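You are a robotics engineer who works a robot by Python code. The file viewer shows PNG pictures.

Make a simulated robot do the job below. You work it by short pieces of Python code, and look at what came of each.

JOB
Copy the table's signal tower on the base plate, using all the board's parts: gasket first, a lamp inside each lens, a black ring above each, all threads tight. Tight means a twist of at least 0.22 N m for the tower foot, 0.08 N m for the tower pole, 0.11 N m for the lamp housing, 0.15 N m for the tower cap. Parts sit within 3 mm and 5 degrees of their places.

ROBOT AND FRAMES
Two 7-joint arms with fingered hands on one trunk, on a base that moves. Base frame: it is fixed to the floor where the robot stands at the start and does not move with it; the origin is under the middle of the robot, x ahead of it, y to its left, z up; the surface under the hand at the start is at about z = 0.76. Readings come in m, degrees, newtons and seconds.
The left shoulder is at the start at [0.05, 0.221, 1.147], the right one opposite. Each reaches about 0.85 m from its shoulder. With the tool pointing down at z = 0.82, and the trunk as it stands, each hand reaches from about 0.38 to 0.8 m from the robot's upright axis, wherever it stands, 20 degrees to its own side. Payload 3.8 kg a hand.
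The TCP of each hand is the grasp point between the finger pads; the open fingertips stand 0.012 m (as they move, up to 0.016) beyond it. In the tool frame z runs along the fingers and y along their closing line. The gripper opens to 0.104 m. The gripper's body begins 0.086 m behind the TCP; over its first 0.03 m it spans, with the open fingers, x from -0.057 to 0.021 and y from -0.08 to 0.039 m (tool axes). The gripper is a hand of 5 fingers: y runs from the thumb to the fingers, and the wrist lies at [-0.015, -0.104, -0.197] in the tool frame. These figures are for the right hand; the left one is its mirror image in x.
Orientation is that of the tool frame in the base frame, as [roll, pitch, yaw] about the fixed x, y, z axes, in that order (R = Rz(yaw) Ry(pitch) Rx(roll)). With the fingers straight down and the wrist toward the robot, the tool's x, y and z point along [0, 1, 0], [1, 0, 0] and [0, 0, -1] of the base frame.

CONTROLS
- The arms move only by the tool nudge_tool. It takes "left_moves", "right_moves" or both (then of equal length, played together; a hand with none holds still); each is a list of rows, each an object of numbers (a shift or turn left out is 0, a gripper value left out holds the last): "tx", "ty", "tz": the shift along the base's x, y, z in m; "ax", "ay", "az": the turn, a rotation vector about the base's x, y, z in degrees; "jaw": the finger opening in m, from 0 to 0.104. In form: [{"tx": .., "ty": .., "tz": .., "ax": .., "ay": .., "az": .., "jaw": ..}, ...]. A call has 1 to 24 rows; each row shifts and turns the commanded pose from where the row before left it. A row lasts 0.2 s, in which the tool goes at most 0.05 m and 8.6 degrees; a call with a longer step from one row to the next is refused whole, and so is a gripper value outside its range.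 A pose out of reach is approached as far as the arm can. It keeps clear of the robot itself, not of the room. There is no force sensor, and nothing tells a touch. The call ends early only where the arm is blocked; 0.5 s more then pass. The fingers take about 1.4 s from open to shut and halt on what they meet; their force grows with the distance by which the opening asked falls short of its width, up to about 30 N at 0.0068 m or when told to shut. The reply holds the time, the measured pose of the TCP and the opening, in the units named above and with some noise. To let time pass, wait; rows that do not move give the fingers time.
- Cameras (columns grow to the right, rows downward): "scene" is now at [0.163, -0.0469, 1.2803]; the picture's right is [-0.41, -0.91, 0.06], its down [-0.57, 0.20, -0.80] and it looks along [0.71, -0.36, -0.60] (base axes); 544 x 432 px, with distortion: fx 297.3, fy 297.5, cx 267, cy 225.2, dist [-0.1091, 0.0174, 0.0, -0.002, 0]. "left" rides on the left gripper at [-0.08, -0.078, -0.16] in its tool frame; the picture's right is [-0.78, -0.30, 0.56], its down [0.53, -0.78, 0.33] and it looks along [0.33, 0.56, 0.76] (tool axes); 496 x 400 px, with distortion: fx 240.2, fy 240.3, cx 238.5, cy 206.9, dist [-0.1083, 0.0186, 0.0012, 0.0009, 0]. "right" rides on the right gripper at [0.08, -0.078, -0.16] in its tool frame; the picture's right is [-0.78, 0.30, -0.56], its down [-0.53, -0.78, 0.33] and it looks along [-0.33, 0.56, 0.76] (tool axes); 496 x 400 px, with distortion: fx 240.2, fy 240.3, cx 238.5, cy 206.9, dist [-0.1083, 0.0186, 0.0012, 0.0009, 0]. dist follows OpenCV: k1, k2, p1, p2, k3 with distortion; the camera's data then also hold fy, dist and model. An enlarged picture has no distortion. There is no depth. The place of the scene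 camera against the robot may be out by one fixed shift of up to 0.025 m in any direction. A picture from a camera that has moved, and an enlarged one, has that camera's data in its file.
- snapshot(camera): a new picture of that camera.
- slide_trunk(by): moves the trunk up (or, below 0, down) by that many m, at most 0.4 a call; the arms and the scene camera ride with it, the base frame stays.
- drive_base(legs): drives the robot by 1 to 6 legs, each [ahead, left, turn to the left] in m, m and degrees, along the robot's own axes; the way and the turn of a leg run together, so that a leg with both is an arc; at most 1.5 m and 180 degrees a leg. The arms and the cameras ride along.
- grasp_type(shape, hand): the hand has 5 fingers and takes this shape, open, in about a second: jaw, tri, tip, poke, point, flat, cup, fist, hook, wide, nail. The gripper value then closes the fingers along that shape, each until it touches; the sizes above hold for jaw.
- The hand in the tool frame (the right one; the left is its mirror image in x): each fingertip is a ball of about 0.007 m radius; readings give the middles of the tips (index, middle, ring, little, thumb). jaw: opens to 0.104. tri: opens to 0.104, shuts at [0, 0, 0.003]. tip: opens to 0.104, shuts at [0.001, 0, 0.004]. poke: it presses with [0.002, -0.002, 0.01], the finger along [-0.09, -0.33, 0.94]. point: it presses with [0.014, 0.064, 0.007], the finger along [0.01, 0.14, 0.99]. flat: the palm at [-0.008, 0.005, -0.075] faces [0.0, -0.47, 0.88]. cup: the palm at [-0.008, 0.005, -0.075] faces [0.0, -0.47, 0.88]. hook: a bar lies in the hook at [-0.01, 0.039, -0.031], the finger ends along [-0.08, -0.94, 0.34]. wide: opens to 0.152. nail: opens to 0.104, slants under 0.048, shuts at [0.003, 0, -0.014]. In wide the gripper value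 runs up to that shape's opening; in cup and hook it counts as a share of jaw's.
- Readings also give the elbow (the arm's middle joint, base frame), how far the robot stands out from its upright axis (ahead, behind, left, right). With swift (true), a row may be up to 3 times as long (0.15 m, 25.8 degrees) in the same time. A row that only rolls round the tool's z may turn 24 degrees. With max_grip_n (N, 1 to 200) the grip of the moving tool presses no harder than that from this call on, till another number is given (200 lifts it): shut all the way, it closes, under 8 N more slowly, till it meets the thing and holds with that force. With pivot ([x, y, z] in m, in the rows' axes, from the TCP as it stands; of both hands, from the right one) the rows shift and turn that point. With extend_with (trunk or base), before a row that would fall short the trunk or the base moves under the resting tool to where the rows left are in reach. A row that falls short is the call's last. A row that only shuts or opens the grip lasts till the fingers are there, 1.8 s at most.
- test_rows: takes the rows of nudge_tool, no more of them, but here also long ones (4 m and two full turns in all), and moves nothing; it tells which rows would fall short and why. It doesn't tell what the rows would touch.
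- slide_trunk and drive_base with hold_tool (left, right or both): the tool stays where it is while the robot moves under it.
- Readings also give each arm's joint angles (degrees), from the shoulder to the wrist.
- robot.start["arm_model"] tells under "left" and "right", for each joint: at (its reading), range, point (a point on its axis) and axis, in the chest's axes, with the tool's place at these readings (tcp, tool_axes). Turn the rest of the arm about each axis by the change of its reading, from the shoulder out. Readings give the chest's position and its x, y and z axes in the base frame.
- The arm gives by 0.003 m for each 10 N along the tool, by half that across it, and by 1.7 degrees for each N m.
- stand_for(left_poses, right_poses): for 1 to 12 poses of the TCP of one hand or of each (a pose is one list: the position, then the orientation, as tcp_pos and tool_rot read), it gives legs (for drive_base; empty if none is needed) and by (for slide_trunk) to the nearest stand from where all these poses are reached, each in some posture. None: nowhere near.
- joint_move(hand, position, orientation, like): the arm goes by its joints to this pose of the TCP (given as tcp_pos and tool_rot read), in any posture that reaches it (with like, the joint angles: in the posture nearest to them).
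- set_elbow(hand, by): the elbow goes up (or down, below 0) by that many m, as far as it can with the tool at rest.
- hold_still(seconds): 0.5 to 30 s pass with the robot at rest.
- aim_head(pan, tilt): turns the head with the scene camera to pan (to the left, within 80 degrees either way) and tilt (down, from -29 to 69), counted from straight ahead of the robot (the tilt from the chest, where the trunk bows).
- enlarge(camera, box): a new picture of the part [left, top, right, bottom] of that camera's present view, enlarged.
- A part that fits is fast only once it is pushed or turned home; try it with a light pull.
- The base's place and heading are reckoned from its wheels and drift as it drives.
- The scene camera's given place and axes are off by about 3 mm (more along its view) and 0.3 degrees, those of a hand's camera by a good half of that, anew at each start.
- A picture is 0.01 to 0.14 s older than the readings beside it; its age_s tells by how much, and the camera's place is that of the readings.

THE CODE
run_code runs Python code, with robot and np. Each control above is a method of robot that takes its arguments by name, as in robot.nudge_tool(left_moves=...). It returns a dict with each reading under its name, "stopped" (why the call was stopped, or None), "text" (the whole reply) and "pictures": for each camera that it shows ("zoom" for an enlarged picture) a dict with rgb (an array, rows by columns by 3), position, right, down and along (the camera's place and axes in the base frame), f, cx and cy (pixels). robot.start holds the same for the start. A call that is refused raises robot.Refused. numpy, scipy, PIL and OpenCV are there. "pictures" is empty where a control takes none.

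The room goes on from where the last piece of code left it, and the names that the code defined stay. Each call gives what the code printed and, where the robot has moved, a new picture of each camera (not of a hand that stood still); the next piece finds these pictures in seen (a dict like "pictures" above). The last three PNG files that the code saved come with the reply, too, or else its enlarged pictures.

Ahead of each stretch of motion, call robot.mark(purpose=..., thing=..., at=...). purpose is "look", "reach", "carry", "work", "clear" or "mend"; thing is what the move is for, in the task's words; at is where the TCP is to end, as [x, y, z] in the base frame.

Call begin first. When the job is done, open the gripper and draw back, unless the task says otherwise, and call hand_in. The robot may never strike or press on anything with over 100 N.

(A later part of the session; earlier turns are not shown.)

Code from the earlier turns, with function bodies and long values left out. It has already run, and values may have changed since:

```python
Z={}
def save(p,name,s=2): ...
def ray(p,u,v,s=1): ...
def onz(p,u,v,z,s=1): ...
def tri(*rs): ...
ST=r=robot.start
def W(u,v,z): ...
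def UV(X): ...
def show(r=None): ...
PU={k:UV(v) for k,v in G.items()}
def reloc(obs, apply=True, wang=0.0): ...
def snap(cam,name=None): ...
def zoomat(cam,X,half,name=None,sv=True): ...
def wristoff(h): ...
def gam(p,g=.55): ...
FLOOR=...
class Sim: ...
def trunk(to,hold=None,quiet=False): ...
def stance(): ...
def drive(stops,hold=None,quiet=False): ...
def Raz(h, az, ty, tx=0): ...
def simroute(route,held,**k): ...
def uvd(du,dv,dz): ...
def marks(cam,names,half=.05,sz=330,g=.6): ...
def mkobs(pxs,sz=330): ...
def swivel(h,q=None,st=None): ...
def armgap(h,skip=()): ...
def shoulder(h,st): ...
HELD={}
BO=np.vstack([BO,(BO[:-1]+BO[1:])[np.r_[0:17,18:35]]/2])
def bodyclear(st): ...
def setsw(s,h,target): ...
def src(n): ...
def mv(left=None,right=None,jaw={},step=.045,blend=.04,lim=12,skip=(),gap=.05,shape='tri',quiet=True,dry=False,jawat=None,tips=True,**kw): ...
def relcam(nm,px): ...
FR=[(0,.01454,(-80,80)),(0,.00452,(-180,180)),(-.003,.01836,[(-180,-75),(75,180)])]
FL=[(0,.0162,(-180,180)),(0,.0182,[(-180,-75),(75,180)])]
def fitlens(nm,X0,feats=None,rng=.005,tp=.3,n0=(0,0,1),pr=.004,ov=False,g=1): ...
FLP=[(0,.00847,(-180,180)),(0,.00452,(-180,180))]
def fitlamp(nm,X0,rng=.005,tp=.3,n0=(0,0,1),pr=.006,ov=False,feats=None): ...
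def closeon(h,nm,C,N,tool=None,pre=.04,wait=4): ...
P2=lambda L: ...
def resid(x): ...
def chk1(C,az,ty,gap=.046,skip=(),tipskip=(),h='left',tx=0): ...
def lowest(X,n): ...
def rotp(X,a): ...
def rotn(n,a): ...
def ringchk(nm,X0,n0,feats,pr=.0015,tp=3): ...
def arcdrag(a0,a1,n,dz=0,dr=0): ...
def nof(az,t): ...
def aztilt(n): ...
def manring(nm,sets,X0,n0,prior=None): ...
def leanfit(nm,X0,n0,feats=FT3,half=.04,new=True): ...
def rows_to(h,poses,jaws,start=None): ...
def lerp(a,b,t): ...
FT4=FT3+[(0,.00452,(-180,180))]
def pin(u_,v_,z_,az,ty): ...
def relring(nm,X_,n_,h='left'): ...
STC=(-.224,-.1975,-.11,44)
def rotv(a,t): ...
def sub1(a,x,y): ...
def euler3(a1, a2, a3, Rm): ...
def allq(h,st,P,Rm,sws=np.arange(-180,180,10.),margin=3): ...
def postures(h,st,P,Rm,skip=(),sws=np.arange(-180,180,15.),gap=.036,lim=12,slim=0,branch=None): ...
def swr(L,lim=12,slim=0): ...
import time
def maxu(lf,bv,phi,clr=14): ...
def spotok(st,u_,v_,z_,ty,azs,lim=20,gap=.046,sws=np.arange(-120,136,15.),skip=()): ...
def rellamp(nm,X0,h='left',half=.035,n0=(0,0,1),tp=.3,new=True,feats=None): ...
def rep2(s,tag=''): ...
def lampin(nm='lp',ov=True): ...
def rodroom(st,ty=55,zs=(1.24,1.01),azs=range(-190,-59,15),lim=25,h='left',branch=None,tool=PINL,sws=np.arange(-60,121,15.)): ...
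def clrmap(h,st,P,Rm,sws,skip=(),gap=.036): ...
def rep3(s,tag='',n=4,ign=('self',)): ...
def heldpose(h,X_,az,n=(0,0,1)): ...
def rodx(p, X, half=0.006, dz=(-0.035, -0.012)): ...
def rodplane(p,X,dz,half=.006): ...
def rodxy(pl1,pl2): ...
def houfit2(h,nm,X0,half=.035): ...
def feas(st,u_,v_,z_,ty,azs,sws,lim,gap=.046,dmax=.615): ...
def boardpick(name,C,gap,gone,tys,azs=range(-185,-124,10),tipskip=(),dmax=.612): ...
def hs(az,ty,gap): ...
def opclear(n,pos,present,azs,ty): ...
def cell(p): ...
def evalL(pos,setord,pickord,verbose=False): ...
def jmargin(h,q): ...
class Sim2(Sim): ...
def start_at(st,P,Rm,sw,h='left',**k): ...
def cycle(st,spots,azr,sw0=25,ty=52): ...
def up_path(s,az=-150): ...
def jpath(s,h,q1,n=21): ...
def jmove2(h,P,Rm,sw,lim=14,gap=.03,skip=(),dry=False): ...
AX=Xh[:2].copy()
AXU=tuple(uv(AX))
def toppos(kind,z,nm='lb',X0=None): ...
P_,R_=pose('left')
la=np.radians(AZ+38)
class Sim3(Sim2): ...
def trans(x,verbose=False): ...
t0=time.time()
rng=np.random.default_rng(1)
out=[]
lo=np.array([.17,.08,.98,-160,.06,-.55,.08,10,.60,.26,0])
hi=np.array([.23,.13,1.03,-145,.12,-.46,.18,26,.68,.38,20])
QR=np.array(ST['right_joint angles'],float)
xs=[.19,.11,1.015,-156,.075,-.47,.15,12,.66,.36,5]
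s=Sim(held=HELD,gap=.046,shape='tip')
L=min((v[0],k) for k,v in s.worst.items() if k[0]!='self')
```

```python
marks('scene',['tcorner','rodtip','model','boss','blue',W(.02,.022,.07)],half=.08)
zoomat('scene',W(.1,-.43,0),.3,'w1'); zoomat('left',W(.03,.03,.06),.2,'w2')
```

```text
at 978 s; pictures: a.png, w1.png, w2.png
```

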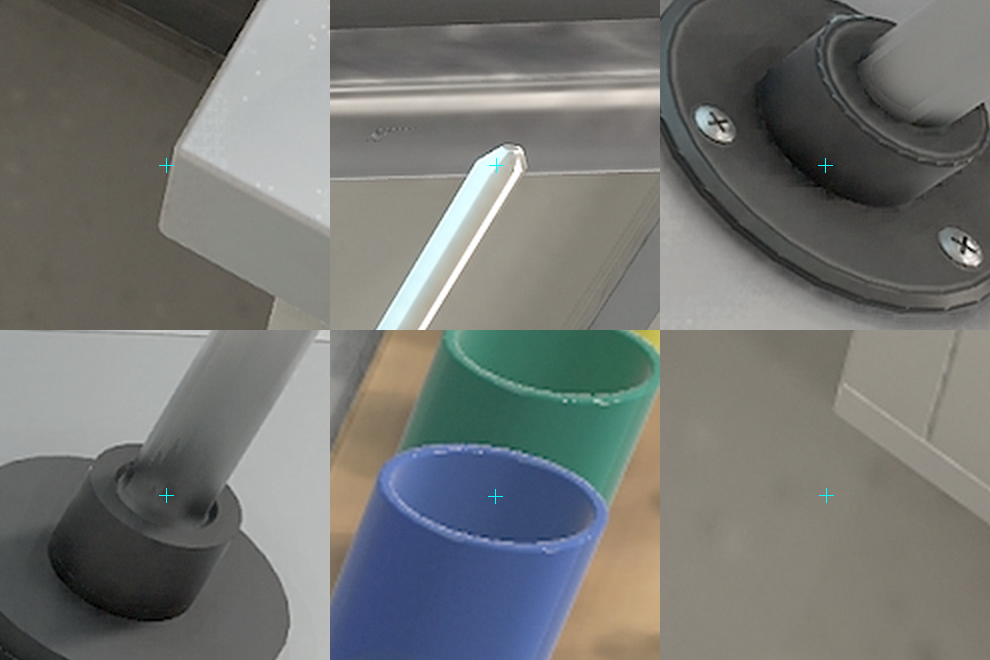

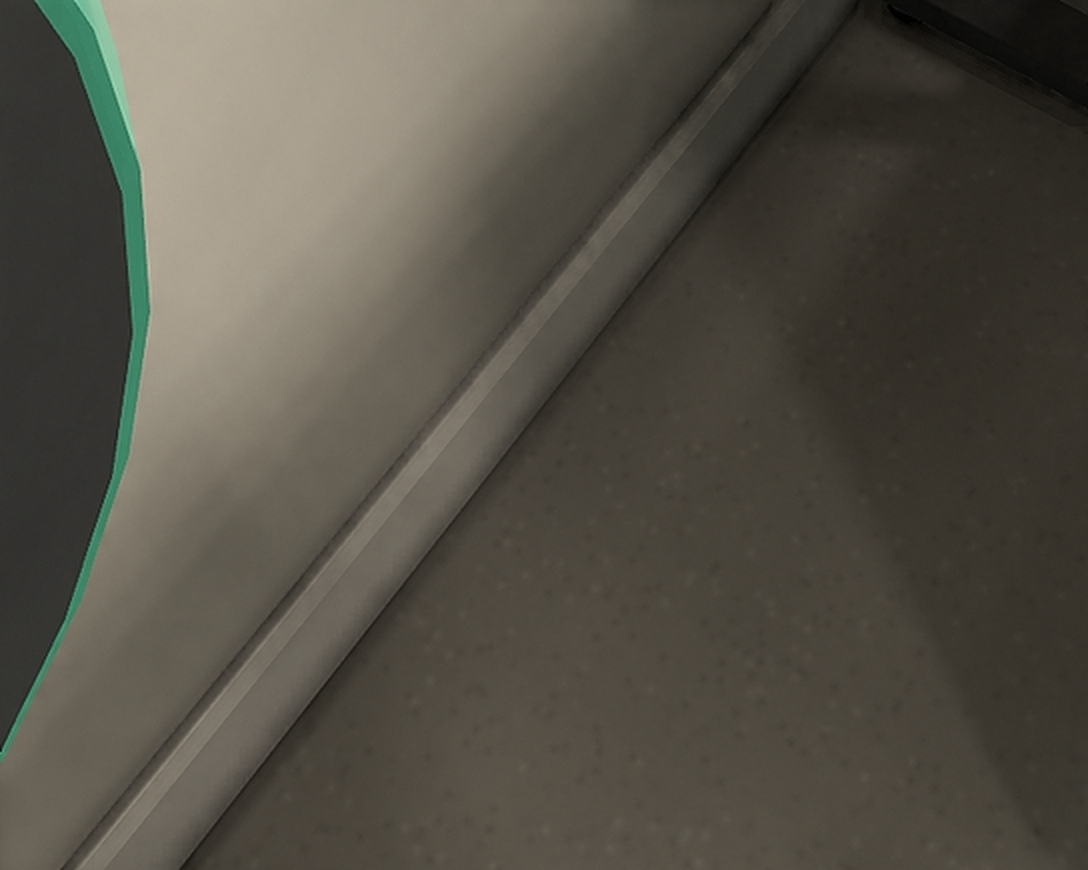

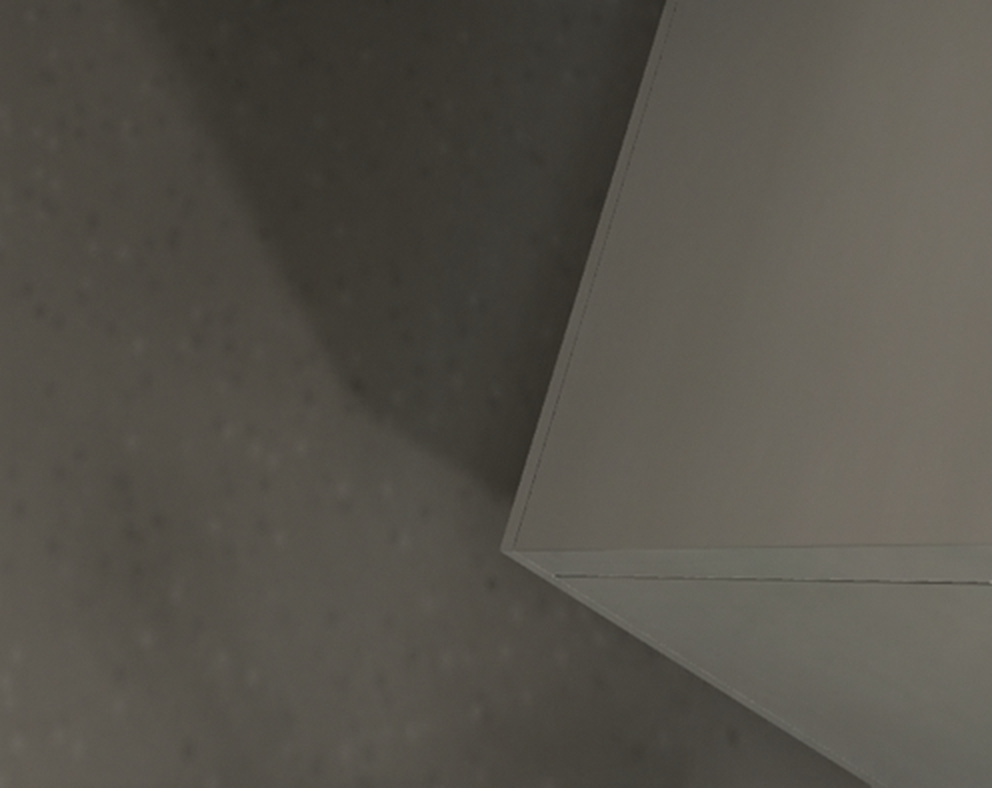

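```python
PU['rodtip']=np.array([.234,.186,1.1915])
ob=mkobs([(176,150),(514,146),(168,497),(493,496),(837,411)]); reloc(ob[:4]); print(np.round(stance(),3))
X,e=tri(ray(Z[ob[4][0]],ob[4][1],ob[4][2],2),ray(Z['w2'],501,550,2)); print('cab corner',UV(X),e)
print([UV(onz(Z['w1'],*px,0,2)).round(3).tolist() for px in [(182,866),(540,410),(858,10)]])
print(BO.round(3).tolist()[:40],len(BO)); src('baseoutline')
```

```text
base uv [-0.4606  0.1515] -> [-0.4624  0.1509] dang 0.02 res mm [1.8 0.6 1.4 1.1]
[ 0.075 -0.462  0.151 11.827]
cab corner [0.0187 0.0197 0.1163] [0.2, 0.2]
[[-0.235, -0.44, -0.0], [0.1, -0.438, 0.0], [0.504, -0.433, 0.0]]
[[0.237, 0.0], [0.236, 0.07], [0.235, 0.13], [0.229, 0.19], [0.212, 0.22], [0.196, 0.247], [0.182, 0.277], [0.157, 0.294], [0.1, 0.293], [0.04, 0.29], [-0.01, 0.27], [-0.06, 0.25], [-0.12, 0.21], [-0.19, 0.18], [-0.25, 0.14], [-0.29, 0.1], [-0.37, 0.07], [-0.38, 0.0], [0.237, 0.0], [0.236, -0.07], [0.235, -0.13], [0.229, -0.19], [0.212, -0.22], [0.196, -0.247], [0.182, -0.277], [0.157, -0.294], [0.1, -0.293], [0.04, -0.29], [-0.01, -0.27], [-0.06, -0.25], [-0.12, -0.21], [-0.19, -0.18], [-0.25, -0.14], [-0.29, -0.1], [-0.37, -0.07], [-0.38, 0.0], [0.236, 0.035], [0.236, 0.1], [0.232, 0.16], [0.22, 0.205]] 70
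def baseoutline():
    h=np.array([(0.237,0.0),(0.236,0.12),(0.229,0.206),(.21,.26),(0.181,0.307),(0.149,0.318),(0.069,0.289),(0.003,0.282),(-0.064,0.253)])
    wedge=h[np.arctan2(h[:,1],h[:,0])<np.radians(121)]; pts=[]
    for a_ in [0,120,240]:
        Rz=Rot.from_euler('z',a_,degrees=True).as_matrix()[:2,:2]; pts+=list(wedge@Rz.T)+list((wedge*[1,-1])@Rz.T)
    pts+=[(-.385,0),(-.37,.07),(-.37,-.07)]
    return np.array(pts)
at 978 s; pictures: none, as the robot has not moved
```

```python
FLOOR['wall']=((-3,4),(-2,-.438)); FLOOR['cab']=((.019,1.498),(.02,.912))
for (x2,y2,a2,I) in [(.66,.36,5,None),(.66,.36,5,(-.44,.10,16)),(.64,.38,8,(-.44,.10,16))]:
    s=Sim3(held=HELD,gap=.046,shape='tip'); s.arms('b',left=[(s.B(x2,y2,.86),Raz('left',s.st[3]+180+a2,48))]); rep3(s,'b',3)
    if I: s.drive('d',*I); rep3(s,'  d',3)
    s.trunk('trunk',-.224,hold=('left',)); rep3(s,'  trunk',4)
    for w in [(-.31,-.09,40),STC[1:]]: s.drive('in',*w); rep3(s,'  in',6)
    print(s.q['left'].round(0),UV(s.pose('left')[0]),s.jm,s.q2)
```

```text
b err 0.0000 [(59.4, 'bench', 'r', 'elbow'), (74.0, 'screen', 'l', 'cam'), (82.2, 'wall', 'l', 'palm')] self {'l': 92.0, 'r': 74.3} sw 14.8 37.5
  trunk err 0.0002 [(34.7, 'bench', 'r', 'elbow'), (97.7, 'screen', 'l', 'cam'), (99.9, 'table', 'l', 'tip'), (133.9, 'model', '', 'head')] self {'l': 95.0, 'r': 74.2} sw 17.3 38.0
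  in err 0.0000 [(39.9, 'screen', '', 'head'), (56.5, 'wall', '', 'base'), (89.7, 'table', 'l', 'little'), (91.7, 'bench', 'r', 'elbow'), (97.9, 'box', 'l', 'tip'), (98.0, 'screen', 'l', 'cam')] self {'l': 206.0, 'r': 82.4} sw 17.3 38.0
  in err 0.0000 [(9.9, 'cab', '', 'base'), (14.3, 'table', '', 'chest'), (28.7, 'wall', '', 'base'), (34.4, 'screen', '', 'head'), (69.9, 'box', 'l', 'tip'), (78.4, 'postA', 'l', 'wrist')] self {'l': 206.0, 'r': 82.4} sw 17.3 38.0
[ 67.  32.  14. 118.  30. -99.  69.] [0.5273 0.0895 0.86  ] (16, np.int64(6)) 16.52233837261622
b err 0.0000 [(59.4, 'bench', 'r', 'elbow'), (74.0, 'screen', 'l', 'cam'), (82.2, 'wall', 'l', 'palm')] self {'l': 92.0, 'r': 74.3} sw 14.8 37.5
  d err 0.0000 [(58.8, 'bench', 'r', 'elbow'), (97.4, 'screen', 'l', 'cam'), (99.7, 'table', 'l', 'tip')] self {'l': 92.7, 'r': 74.3} sw 14.8 37.5
  trunk err 0.0002 [(34.9, 'bench', 'r', 'elbow'), (92.4, 'screen', 'l', 'shoulder'), (99.7, 'table', 'l', 'tip'), (109.6, 'screen', '', 'head')] self {'l': 95.0, 'r': 74.2} sw 17.3 38.0
  in err 0.0000 [(39.9, 'screen', '', 'head'), (56.5, 'wall', '', 'base'), (89.7, 'table', 'l', 'little'), (97.8, 'screen', 'l', 'cam'), (97.9, 'box', 'l', 'tip'), (99.8, 'bench', 'r', 'elbow')] self {'l': 206.0, 'r': 82.4} sw 17.3 38.0
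  in err 0.0000 [(9.9, 'cab', '', 'base'), (14.3, 'table', '', 'chest'), (28.7, 'wall', '', 'base'), (34.4, 'screen', '', 'head'), (69.9, 'box', 'l', 'tip'), (78.4, 'postA', 'l', 'wrist')] self {'l': 206.0, 'r': 82.4} sw 17.3 38.0
[ 67.  32.  14. 118.  30. -99.  69.] [0.5273 0.0895 0.86  ] (16, np.int64(6)) 16.52233837261622
b err 0.0000 [(59.4, 'bench', 'r', 'elbow'), (74.8, 'screen', 'l', 'cam'), (81.0, 'wall', 'l', 'palm')] self {'l': 111.4, 'r': 74.3} sw 21.3 37.5
  d err 0.0000 [(58.8, 'bench', 'r', 'elbow'), (97.4, 'screen', 'l', 'cam'), (112.8, 'table', 'l', 'tip')] self {'l': 111.4, 'r': 74.3} sw 21.3 37.5
  trunk err 0.0002 [(34.9, 'bench', 'r', 'elbow'), (92.4, 'screen', 'l', 'shoulder'), (109.6, 'screen', '', 'head'), (112.8, 'table', 'l', 'tip')] self {'l': 114.4, 'r': 74.2} sw 25.5 38.0
  in err 0.0000 [(39.9, 'screen', '', 'head'), (56.5, 'wall', '', 'base'), (83.2, 'postA', 'l', 'palm'), (90.0, 'table', 'l', 'tip'), (97.4, 'screen', 'l', 'cam'), (99.8, 'bench', 'r', 'elbow')] self {'l': 223.7, 'r': 82.4} sw 25.5 38.0
  in err 0.0000 [(9.9, 'cab', '', 'base'), (14.3, 'table', '', 'chest'), (28.7, 'wall', '', 'base'), (34.4, 'screen', '', 'head'), (49.9, 'postA', 'l', 'wrist'), (89.6, 'table', 'l', 'little')] self {'l': 223.7, 'r': 82.4} sw 25.5 38.0
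[ 61.  43.  18. 118.  43. -95.  70.] [0.5268 0.0612 0.86  ] (20, np.int64(6)) 21.134906005647597
at 978 s; pictures: none, as the robot has not moved
```

```python
s=Sim(); tgt=(s.B(.655,.365,.86),Raz('left',s.st[3]+180+7,48))
r=mv(left=[tgt],gap=.046,shape='tip',lim=40)
s=Sim3(held=HELD,gap=.046,shape='tip'); s.drive('d',-.435,.07,17); s.trunk('trunk',-.224,hold=('left',)); L=min((v[0],k) for k,v in s.worst.items() if k[0]!='self'); rep3(s,n=5)
if L[0]>40:
    drive([(-.435,.07,17)]); trunk(-.224,hold='left'); print(swivel('left'),armgap('left'),armgap('right'))
```

```text
rows 9 clear [(74.2, 'screen', 'l', 'cam'), (81.4, 'wall', 'l', 'palm'), (102.9, 'table', 'l', 'tip')] err 0.0000 
   left [ 0.2575 -0.0711  0.8593] q [23.6, 18.2, 7.0, 72.9, 23.7, -38.1, 50.7] swivel (16.5, 0.16) [(140.5, 'screen', 'upper'), (205.9, 'table', 'wr')]
 err 0.0002 [(43.1, 'bench', 'r', 'elbow'), (84.0, 'screen', '', 'head'), (84.5, 'screen', 'l', 'shoulder'), (102.1, 'table', 'l', 'tip'), (133.9, 'wall', 'l', 'elbow')] self {'l': 100.0, 'r': 74.2} sw 19.7 38.0
stance [ 0.075 -0.431  0.072 17.227] t 982.2 None
left uvz [ 0.3026 -0.0902  0.8585] rot [179.8, 48.1, 91.7] gap 0.0462 q [64.0, 35.0, 15.0, 116.8, 33.6, -96.4, 67.8] elbow [-0.0295 -0.2183  0.6955]
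right uvz [-0.2003  0.3517  0.2767] rot [-179.7, -19.8, 14.1] gap 0.0361 q [-23.1, 4.0, -1.9, 106.8, -19.8, -13.4, 56.9] elbow [-0.5691  0.277   0.6746]
t 987.3 base uv [-0.4316  0.0726] hd -47.9 chest [0.1668, 0.2849, 0.895] pitch 30.3 trunk [-0.002, 0.455] out [0.691, 0.354, 0.462, 0.32] stopped None
(19.6, 0.247) [(139.5, 'wall', 'elbow'), (146.8, 'screen', 'wr')] [(151.4, 'bench', 'elbow'), (272.8, 'table', 'shoulder')]
at 987 s; pictures: scene, right, left
```

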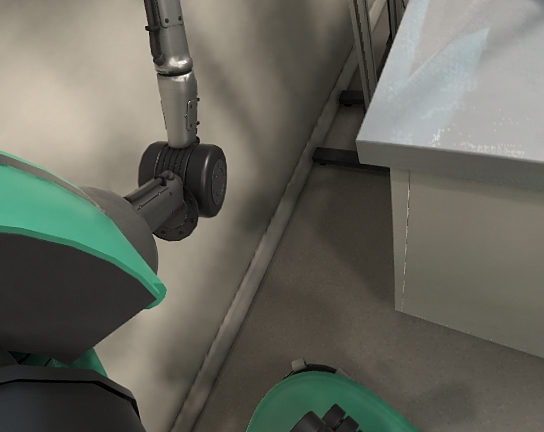

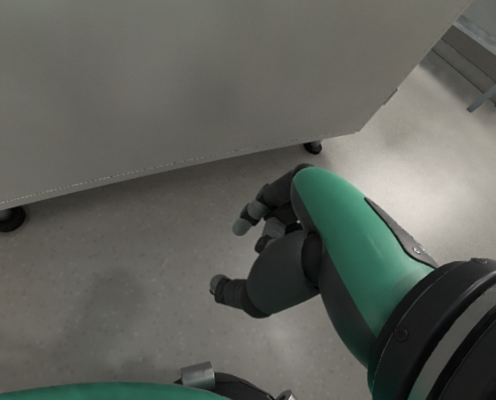

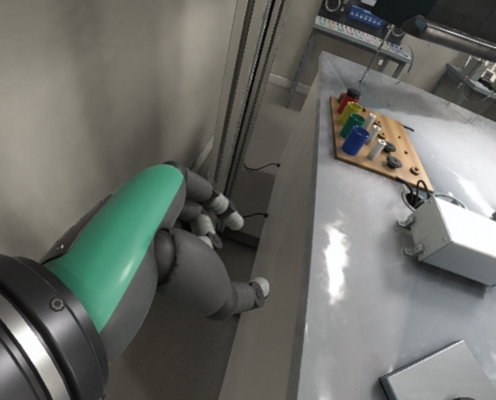

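```python
R6=[(-.32,-.07,38),(-.255,-.10,44)]
if simroute(R6,HELD)>30:
    drive(R6); snap('scene','s2'); marks('scene',['tcorner',W(.019,.02,.116),W(-.05,-.439,0)],half=.08)
```

```text
(-0.32, -0.07, 38) [(50.5, 'screen', '', 'head'), (70.9, 'table', 'l', 'tip'), (85.0, 'wall', '', 'base')]
(-0.255, -0.1, 44) [(30.6, 'wall', '', 'base'), (42.4, 'screen', '', 'head'), (63.5, 'table', '', 'chest')]
stance [-0.221 -0.261 -0.099 44.527] t 990.0 None
at 990 s; pictures: scene, right, left, s2.png, a.png
```

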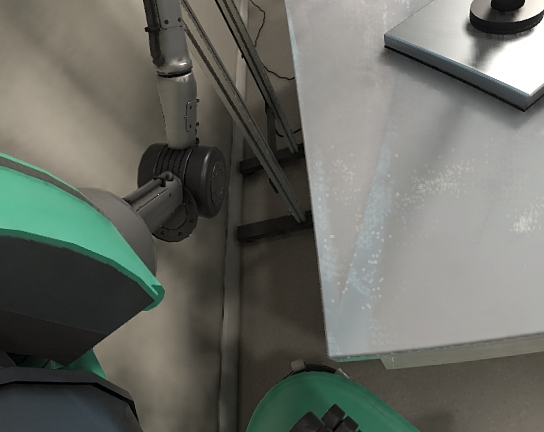

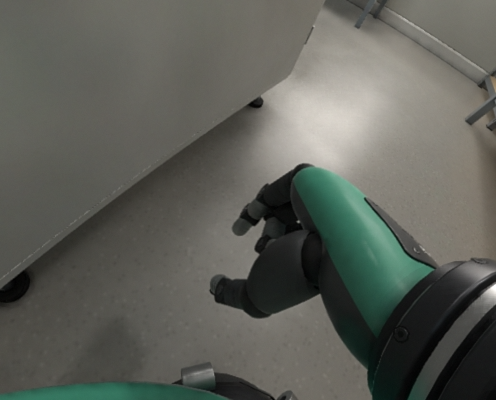

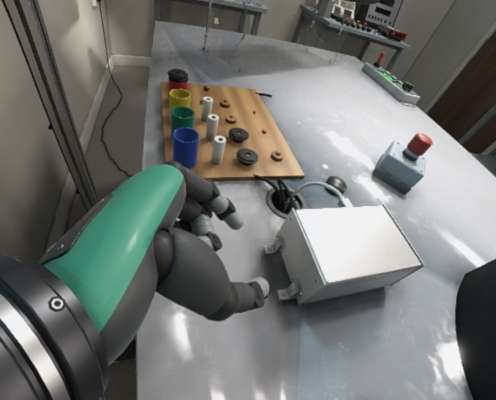

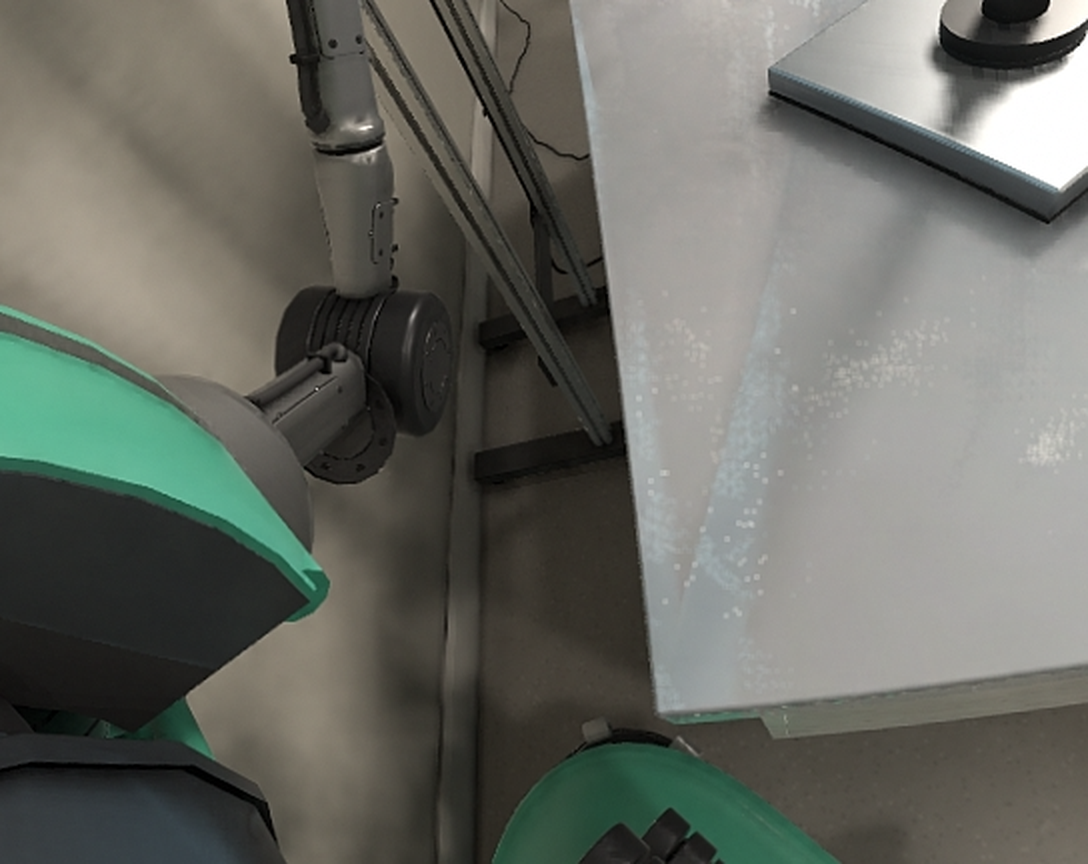

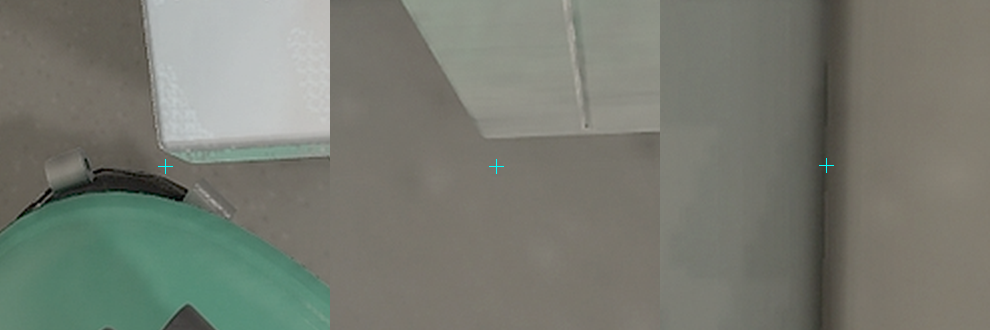

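```python
show(); print(stance()); print(FL); print(FLP); print(FR); print(FT4); print(AX,AXU)
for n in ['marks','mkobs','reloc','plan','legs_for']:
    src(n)
```

```text
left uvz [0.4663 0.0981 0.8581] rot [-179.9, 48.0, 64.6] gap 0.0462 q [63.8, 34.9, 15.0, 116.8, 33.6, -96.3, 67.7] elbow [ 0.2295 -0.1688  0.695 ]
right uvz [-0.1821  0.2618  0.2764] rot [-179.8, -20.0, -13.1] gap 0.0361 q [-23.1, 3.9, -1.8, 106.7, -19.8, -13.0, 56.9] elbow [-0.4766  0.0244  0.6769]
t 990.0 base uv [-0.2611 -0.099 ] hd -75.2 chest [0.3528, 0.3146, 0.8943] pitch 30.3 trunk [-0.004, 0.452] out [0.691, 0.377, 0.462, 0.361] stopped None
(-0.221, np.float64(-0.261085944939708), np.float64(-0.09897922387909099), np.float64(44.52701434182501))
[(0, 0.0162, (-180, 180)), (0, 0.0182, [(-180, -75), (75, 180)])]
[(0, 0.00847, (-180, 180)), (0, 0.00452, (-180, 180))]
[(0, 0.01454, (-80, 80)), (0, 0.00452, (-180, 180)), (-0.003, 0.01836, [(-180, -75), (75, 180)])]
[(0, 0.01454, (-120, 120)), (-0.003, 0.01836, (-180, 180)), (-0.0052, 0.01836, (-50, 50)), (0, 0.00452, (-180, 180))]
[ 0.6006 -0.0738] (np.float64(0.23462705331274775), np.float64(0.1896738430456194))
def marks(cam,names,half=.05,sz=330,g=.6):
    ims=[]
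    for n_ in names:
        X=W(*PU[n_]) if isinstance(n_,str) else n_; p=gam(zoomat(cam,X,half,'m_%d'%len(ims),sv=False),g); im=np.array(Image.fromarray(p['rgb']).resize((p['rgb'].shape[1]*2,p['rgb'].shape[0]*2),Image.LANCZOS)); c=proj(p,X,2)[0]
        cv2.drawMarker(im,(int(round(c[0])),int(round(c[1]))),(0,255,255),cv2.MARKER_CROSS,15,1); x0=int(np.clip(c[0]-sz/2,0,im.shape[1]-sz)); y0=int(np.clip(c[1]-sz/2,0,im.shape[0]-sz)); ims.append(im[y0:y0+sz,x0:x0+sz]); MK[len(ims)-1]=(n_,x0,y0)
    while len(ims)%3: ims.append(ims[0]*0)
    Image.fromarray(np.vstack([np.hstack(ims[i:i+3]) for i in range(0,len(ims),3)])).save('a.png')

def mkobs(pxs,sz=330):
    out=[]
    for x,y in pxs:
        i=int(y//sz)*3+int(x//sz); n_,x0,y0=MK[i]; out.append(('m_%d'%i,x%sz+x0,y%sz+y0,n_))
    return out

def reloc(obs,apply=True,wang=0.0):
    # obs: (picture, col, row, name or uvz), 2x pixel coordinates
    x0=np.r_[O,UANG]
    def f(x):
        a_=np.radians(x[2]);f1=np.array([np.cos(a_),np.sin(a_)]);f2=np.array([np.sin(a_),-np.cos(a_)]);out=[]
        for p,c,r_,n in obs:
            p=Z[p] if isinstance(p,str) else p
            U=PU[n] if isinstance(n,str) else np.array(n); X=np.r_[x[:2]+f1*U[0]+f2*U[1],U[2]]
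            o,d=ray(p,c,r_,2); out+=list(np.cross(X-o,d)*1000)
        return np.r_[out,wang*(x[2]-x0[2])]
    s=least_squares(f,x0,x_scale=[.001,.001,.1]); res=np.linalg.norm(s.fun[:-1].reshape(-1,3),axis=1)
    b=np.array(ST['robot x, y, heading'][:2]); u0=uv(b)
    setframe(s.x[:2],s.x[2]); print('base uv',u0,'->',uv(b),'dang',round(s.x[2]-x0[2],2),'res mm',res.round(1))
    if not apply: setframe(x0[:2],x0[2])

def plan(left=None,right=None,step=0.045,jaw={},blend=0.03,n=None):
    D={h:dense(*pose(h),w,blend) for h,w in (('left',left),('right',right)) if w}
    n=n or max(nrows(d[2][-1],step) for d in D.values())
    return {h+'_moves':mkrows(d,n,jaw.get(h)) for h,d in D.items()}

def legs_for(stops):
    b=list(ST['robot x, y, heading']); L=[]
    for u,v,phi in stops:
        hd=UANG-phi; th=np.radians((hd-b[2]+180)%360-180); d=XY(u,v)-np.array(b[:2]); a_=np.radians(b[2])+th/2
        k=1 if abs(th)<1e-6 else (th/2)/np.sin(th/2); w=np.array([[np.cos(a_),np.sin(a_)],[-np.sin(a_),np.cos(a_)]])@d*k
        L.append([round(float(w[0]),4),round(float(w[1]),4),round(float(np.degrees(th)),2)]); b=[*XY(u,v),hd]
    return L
at 990 s; pictures: none, as the robot has not moved
```

```python
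snap('scene','s0'); snap('left','l0'); snap('right','r0')
```

```text
at 990 s; pictures: s0.png, l0.png, r0.png
```

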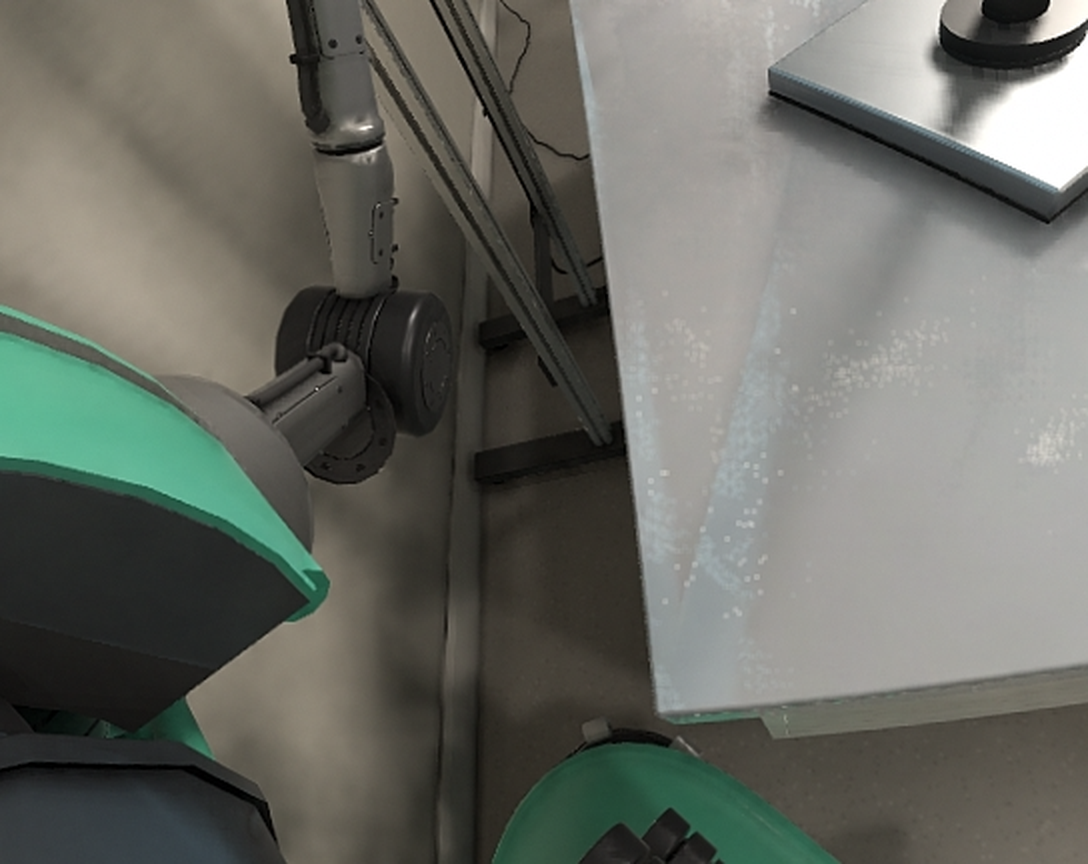

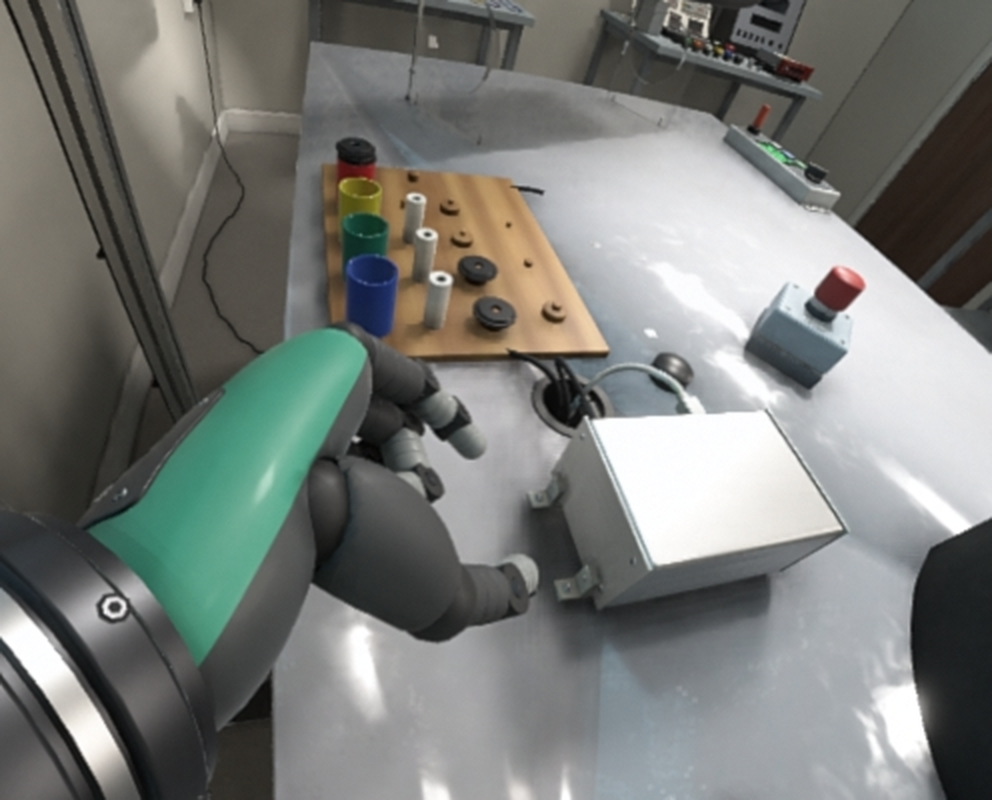

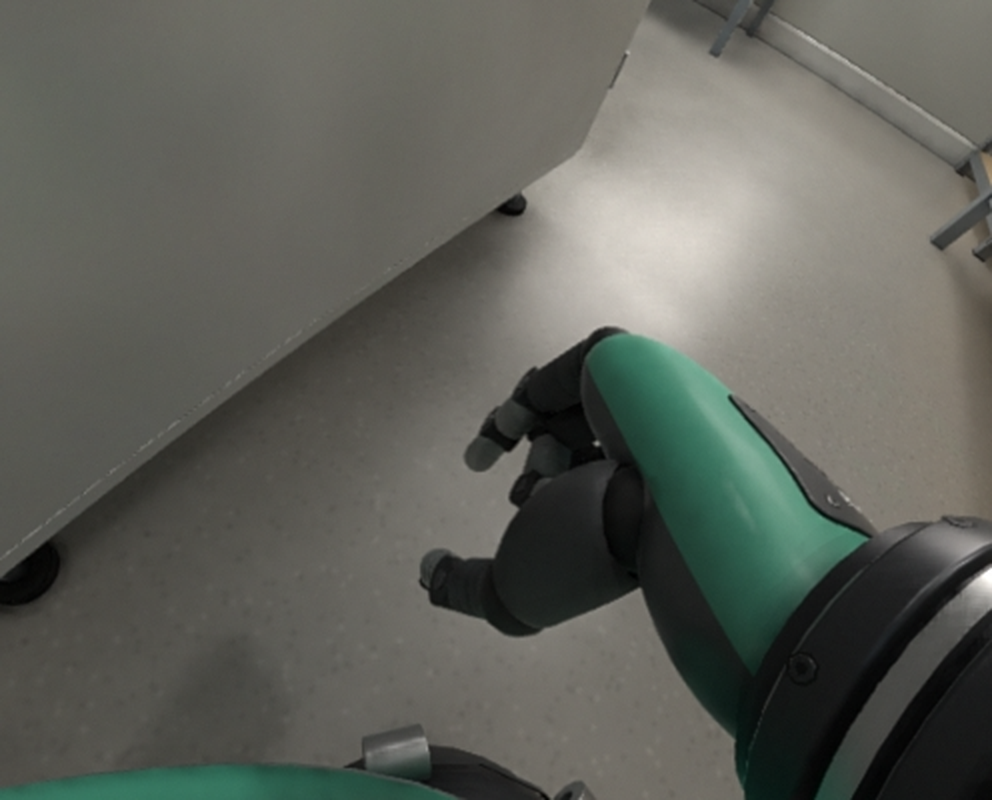

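```python
for st in [(-.221,-.261,-.099,44.5),(-.221,-.225,-.112,44),(-.221,-.215,-.115,44),(-.221,-.205,-.115,44),(-.221,-.1975,-.11,44)]:
    Sx=shoulder('left',st); o=[]
    for nm,(u_,v_,z_,az,ty) in dict(red=(.8487,.068,.811,-166,68),red2=(.8487,.068,.811,-170,60),lamp3=(.7905,.118,.806,-175,45),ring2=(.7315,.1665,.784,-180,35),yel=(.7895,.067,.812,-175,40),cap=(.6156,.3205,.768,-115,25)).items():
        P,Rm=pin(u_,v_,z_,az,ty); o.append((nm,round(np.linalg.norm(P+Rm@wristoff('left')-Sx),3)))
    print(st,UV(Sx).round(3),o,bodyclear(st))
```

```text
(-0.221, -0.261, -0.099, 44.5) [ 0.002 -0.151  0.873] [('red', np.float64(0.657)), ('red2', np.float64(0.667)), ('lamp3', np.float64(0.658)), ('ring2', np.float64(0.651)), ('yel', np.float64(0.651)), ('cap', np.float64(0.656))] (29.7, 'wall', 'base')
(-0.221, -0.225, -0.112, 44) [ 0.037 -0.166  0.873] [('red', np.float64(0.627)), ('red2', np.float64(0.638)), ('lamp3', np.float64(0.632)), ('ring2', np.float64(0.628)), ('yel', np.float64(0.623)), ('cap', np.float64(0.634))] (18.6, 'wall', 'base')
(-0.221, -0.215, -0.115, 44) [ 0.047 -0.169  0.873] [('red', np.float64(0.618)), ('red2', np.float64(0.629)), ('lamp3', np.float64(0.624)), ('ring2', np.float64(0.621)), ('yel', np.float64(0.615)), ('cap', np.float64(0.628))] (15.6, 'wall', 'base')
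(-0.221, -0.205, -0.115, 44) [ 0.057 -0.169  0.873] [('red', np.float64(0.609)), ('red2', np.float64(0.619)), ('lamp3', np.float64(0.615)), ('ring2', np.float64(0.613)), ('yel', np.float64(0.606)), ('cap', np.float64(0.62))] (15.6, 'wall', 'base')
(-0.221, -0.1975, -0.11, 44) [ 0.065 -0.164  0.873] [('red', np.float64(0.6)), ('red2', np.float64(0.611)), ('lamp3', np.float64(0.606)), ('ring2', np.float64(0.604)), ('yel', np.float64(0.597)), ('cap', np.float64(0.611))] (9.9, 'cab', 'base')
at 990 s; pictures: none, as the robot has not moved
```

```python
m=simroute([(-.203,-.114,44)],{})
if m>8:
    robot.mark(purpose='reach',thing='blue lens',at=W(.524,.083,.858).round(3).tolist())
    r=drive([(-.203,-.114,44)]); show(); print(swivel('left'),armgap('left'),armgap('right'))
```

```text
(-0.203, -0.114, 44) [(16.6, 'cab', '', 'base'), (22.7, 'table', '', 'chest'), (23.2, 'wall', '', 'base')]
stance [-0.222 -0.243 -0.106 44.127] t 992.8 stopped in leg 1: the robot was blocked (the scanner: something stands in the base's way); the commanded pose is now the measured one
left uvz [0.4833 0.0922 0.8568] rot [180.0, 48.1, 64.6] gap 0.0462 q [63.8, 34.9, 15.0, 116.8, 33.6, -96.3, 67.7] elbow [ 0.2495 -0.1745  0.6933]
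right uvz [-0.1648  0.2563  0.2763] rot [-179.8, -20.0, -13.0] gap 0.0361 q [-23.1, 4.0, -1.8, 106.6, -19.8, -13.0, 56.9] elbow [-0.4606  0.0233  0.676 ]
t 992.8 base uv [-0.2427 -0.106 ] hd -74.8 chest [0.3702, 0.3097, 0.8951] pitch 30.3 trunk [-0.004, 0.453] out [0.691, 0.372, 0.462, 0.364] stopped stopped in leg 1: the robot was blocked (the scanner: something stands in the base's way); the commanded pose is now the measured one
(19.5, 0.247) [(99.5, 'table', 'shoulder'), (103.4, 'postA', 'wr')] [(213.6, 'table', 'shoulder'), (268.5, 'model', 'shoulder')]
at 993 s; pictures: scene, right, left
```

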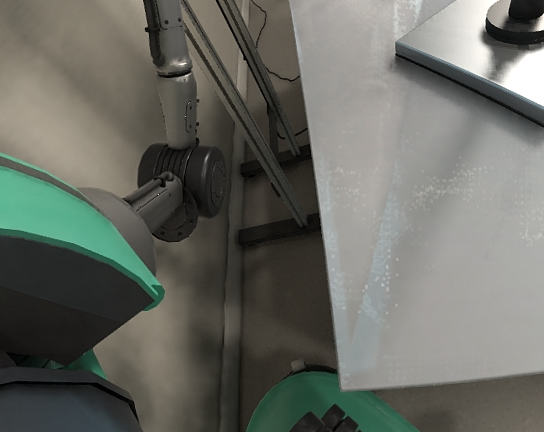

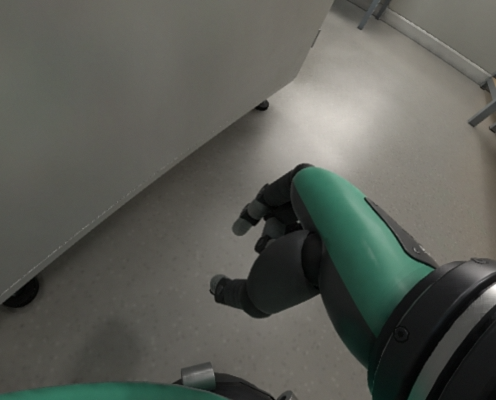

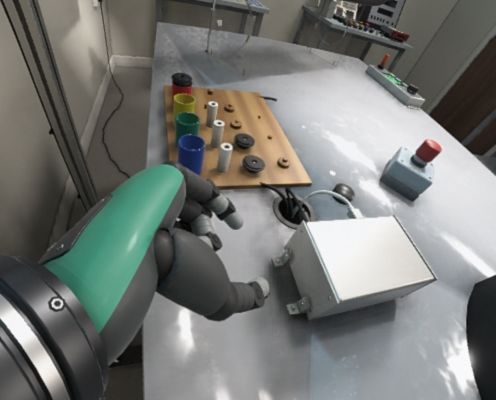

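```python
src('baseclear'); print(stance()); print(ST['text'][:1500])
try: print(BASEP.round(3))
except Exception as e: print(e)
```

```text
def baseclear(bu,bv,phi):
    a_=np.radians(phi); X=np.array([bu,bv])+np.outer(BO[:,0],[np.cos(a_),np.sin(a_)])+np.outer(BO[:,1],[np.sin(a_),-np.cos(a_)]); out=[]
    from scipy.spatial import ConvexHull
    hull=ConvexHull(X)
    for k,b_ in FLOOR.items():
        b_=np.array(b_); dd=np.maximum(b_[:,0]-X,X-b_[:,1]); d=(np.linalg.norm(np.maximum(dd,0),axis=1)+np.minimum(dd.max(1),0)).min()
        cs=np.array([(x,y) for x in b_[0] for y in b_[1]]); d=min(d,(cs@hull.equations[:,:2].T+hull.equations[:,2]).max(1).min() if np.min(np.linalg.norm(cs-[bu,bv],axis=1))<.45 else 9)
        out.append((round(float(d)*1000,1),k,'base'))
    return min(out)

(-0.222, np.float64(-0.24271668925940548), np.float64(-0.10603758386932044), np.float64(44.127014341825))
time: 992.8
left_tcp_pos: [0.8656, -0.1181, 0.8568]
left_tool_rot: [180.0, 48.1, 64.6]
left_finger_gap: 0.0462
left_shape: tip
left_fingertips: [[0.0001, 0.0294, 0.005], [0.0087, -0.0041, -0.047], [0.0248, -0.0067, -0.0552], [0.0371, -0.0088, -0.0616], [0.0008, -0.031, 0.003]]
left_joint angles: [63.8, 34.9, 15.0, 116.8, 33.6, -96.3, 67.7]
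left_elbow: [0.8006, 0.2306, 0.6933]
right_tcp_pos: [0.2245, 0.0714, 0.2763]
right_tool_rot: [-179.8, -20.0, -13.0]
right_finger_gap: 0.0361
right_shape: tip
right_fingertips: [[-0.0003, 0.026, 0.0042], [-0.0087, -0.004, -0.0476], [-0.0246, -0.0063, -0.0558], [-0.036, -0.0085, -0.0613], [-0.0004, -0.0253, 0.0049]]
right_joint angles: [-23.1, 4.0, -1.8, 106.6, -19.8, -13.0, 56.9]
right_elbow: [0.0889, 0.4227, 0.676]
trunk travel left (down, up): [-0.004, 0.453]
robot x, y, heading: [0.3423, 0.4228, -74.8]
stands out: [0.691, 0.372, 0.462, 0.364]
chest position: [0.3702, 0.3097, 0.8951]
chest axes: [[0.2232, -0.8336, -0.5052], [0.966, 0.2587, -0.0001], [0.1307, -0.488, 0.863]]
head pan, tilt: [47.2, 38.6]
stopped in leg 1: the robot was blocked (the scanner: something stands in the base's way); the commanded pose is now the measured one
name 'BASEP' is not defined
at 993 s; pictures: none, as the robot has not moved
```

```python
print(BO.round(3).tolist())
def baseall(bu,bv,phi):
    a_=np.radians(phi); X=np.array([bu,bv])+np.outer(BO[:,0],[np.cos(a_),np.sin(a_)])+np.outer(BO[:,1],[np.sin(a_),-np.cos(a_)]); out=[]
    from scipy.spatial import ConvexHull
    hull=ConvexHull(X)
    for k,b_ in FLOOR.items():
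        b_=np.array(b_); dd=np.maximum(b_[:,0]-X,X-b_[:,1]); D=(np.linalg.norm(np.maximum(dd,0),axis=1)+np.minimum(dd.max(1),0)); d=D.min(); w=BO[D.argmin()].round(3).tolist()
        cs=np.array([(x,y) for x in b_[0] for y in b_[1]]); 
        if np.min(np.linalg.norm(cs-[bu,bv],axis=1))<.45:
            d2=(cs@hull.equations[:,:2].T+hull.equations[:,2]).max(1).min()
            if d2<d: d=d2; w='corner'
        out.append((round(float(d)*1000,1),k,w))
    return sorted(out)[:3]
print(baseall(*stance()[1:])); print(baseall(-.261,-.099,44.5)); print(baseall(-.203,-.114,44))
```

```text
[[0.237, 0.0], [0.236, 0.07], [0.235, 0.13], [0.229, 0.19], [0.212, 0.22], [0.196, 0.247], [0.182, 0.277], [0.157, 0.294], [0.1, 0.293], [0.04, 0.29], [-0.01, 0.27], [-0.06, 0.25], [-0.12, 0.21], [-0.19, 0.18], [-0.25, 0.14], [-0.29, 0.1], [-0.37, 0.07], [-0.38, 0.0], [0.237, 0.0], [0.236, -0.07], [0.235, -0.13], [0.229, -0.19], [0.212, -0.22], [0.196, -0.247], [0.182, -0.277], [0.157, -0.294], [0.1, -0.293], [0.04, -0.29], [-0.01, -0.27], [-0.06, -0.25], [-0.12, -0.21], [-0.19, -0.18], [-0.25, -0.14], [-0.29, -0.1], [-0.37, -0.07], [-0.38, 0.0], [0.236, 0.035], [0.236, 0.1], [0.232, 0.16], [0.22, 0.205], [0.204, 0.233], [0.189, 0.262], [0.169, 0.286], [0.128, 0.294], [0.07, 0.292], [0.015, 0.28], [-0.035, 0.26], [-0.09, 0.23], [-0.155, 0.195], [-0.22, 0.16], [-0.27, 0.12], [-0.33, 0.085], [-0.375, 0.035], [0.236, -0.035], [0.236, -0.1], [0.232, -0.16], [0.22, -0.205], [0.204, -0.233], [0.189, -0.262], [0.169, -0.286], [0.128, -0.294], [0.07, -0.292], [0.015, -0.28], [-0.035, -0.26], [-0.09, -0.23], [-0.155, -0.195], [-0.22, -0.16], [-0.27, -0.12], [-0.33, -0.085], [-0.375, -0.035]]
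[(24.1, 'wall', [-0.37, 0.07]), (40.0, 'cab', 'corner'), (339.2, 'stand', [0.182, 0.277])]
[(29.7, 'wall', [-0.37, 0.07]), (47.8, 'cab', 'corner'), (357.0, 'stand', [0.182, 0.277])]
[(16.6, 'cab', 'corner'), (16.6, 'wall', [-0.37, 0.07]), (299.7, 'stand', [0.182, 0.277])]
at 993 s; pictures: none, as the robot has not moved
```

```python
PK=dict(red=(.8487,.068,.811,-164,69),lamp3=(.7905,.118,.806,-172,48),ring2=(.7315,.1665,.784,-180,38),yel=(.7895,.067,.812,-175,40),cap=(.6156,.3205,.768,-115,25))
def reachD(st):
    Sx=shoulder('left',st); o={}
    for nm,(u_,v_,z_,az,ty) in PK.items():
        P,Rm=pin(u_,v_,z_,az,ty); o[nm]=round(float(np.linalg.norm(P+Rm@wristoff('left')-Sx)),3)
    return o
print(reachD(stance()))
for mc in (40,30,20):
  for ph in (25,30,35,40,44,48):
    bv=-.05
    while dict((k,d) for d,k,_ in baseall(-.35,bv,ph))['wall']>25: bv-=.001
    bu=-.3
    while dict((k,d) for d,k,_ in baseall(bu,bv,ph))['cab']>mc: bu+=.001
    st=(-.222,bu,bv,ph); print(mc,np.round(st,3),reachD(st),bodyclear(st))
```

```text
{'red': 0.641, 'lamp3': 0.636, 'ring2': 0.633, 'yel': 0.637, 'cap': 0.645}
40 [-0.222 -0.2   -0.162 25.   ] {'red': 0.68, 'lamp3': 0.693, 'ring2': 0.706, 'yel': 0.686, 'cap': 0.722} (-34.9, 'screen', 'head')
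40 [-0.222 -0.194 -0.163 30.   ] {'red': 0.656, 'lamp3': 0.668, 'ring2': 0.681, 'yel': 0.662, 'cap': 0.696} (-30.3, 'screen', 'head')
40 [-0.222 -0.204 -0.144 35.   ] {'red': 0.64, 'lamp3': 0.648, 'ring2': 0.656, 'yel': 0.643, 'cap': 0.67} (-13.2, 'screen', 'head')
40 [-0.222 -0.222 -0.122 40.   ] {'red': 0.635, 'lamp3': 0.636, 'ring2': 0.638, 'yel': 0.634, 'cap': 0.651} (12.6, 'screen', 'head')
40 [-0.222 -0.242 -0.106 44.   ] {'red': 0.64, 'lamp3': 0.636, 'ring2': 0.633, 'yel': 0.637, 'cap': 0.645} (24.6, 'wall', 'base')
40 [-0.222 -0.266 -0.092 48.   ] {'red': 0.653, 'lamp3': 0.643, 'ring2': 0.636, 'yel': 0.647, 'cap': 0.646} (24.2, 'wall', 'base')
30 [-0.222 -0.189 -0.162 25.   ] {'red': 0.67, 'lamp3': 0.684, 'ring2': 0.698, 'yel': 0.677, 'cap': 0.714} (-34.9, 'screen', 'head')
30 [-0.222 -0.182 -0.163 30.   ] {'red': 0.645, 'lamp3': 0.658, 'ring2': 0.672, 'yel': 0.651, 'cap': 0.688} (-30.3, 'screen', 'head')
30 [-0.222 -0.191 -0.144 35.   ] {'red': 0.628, 'lamp3': 0.637, 'ring2': 0.646, 'yel': 0.632, 'cap': 0.66} (-13.2, 'screen', 'head')
30 [-0.222 -0.209 -0.122 40.   ] {'red': 0.623, 'lamp3': 0.624, 'ring2': 0.628, 'yel': 0.623, 'cap': 0.641} (12.6, 'screen', 'head')
30 [-0.222 -0.228 -0.106 44.   ] {'red': 0.627, 'lamp3': 0.623, 'ring2': 0.621, 'yel': 0.624, 'cap': 0.633} (24.6, 'wall', 'base')
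30 [-0.222 -0.252 -0.092 48.   ] {'red': 0.639, 'lamp3': 0.63, 'ring2': 0.623, 'yel': 0.633, 'cap': 0.634} (24.2, 'wall', 'base')
20 [-0.222 -0.178 -0.162 25.   ] {'red': 0.66, 'lamp3': 0.675, 'ring2': 0.69, 'yel': 0.667, 'cap': 0.706} (-34.9, 'screen', 'head')
20 [-0.222 -0.171 -0.163 30.   ] {'red': 0.635, 'lamp3': 0.649, 'ring2': 0.664, 'yel': 0.642, 'cap': 0.68} (-30.3, 'screen', 'head')
20 [-0.222 -0.179 -0.144 35.   ] {'red': 0.617, 'lamp3': 0.626, 'ring2': 0.636, 'yel': 0.621, 'cap': 0.651} (-13.2, 'screen', 'head')
20 [-0.222 -0.196 -0.122 40.   ] {'red': 0.61, 'lamp3': 0.613, 'ring2': 0.617, 'yel': 0.611, 'cap': 0.631} (12.6, 'screen', 'head')
20 [-0.222 -0.215 -0.106 44.   ] {'red': 0.614, 'lamp3': 0.611, 'ring2': 0.61, 'yel': 0.612, 'cap': 0.622} (19.9, 'cab', 'base')
20 [-0.222 -0.238 -0.092 48.   ] {'red': 0.626, 'lamp3': 0.617, 'ring2': 0.611, 'yel': 0.62, 'cap': 0.622} (20.0, 'cab', 'base')
at 993 s; pictures: none, as the robot has not moved
```

```python
tg=(-.209,-.1045,44.1); m=simroute([tg],{})
robot.mark(purpose='reach',thing='blue lens',at=W(.517,.094,.857).round(3).tolist())
r=drive([tg]); print(baseall(*stance()[1:])); print(reachD(stance())); print(swivel('left'),armgap('left'))
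```

```text
(-0.209, -0.1045, 44.1) [(14.4, 'cab', '', 'base'), (24.2, 'table', '', 'chest'), (24.9, 'wall', '', 'base')]
stance [-0.222 -0.243 -0.106 44.127] t 994.5 stopped in leg 1: the robot was blocked (the scanner: something stands in the base's way); the commanded pose is now the measured one
[(24.1, 'wall', [-0.37, 0.07]), (40.0, 'cab', 'corner'), (339.2, 'stand', [0.182, 0.277])]
{'red': 0.641, 'lamp3': 0.636, 'ring2': 0.633, 'yel': 0.637, 'cap': 0.645}
(19.5, 0.247) [(99.5, 'table', 'shoulder'), (103.4, 'postA', 'wr')]
at 994 s; pictures: scene
```

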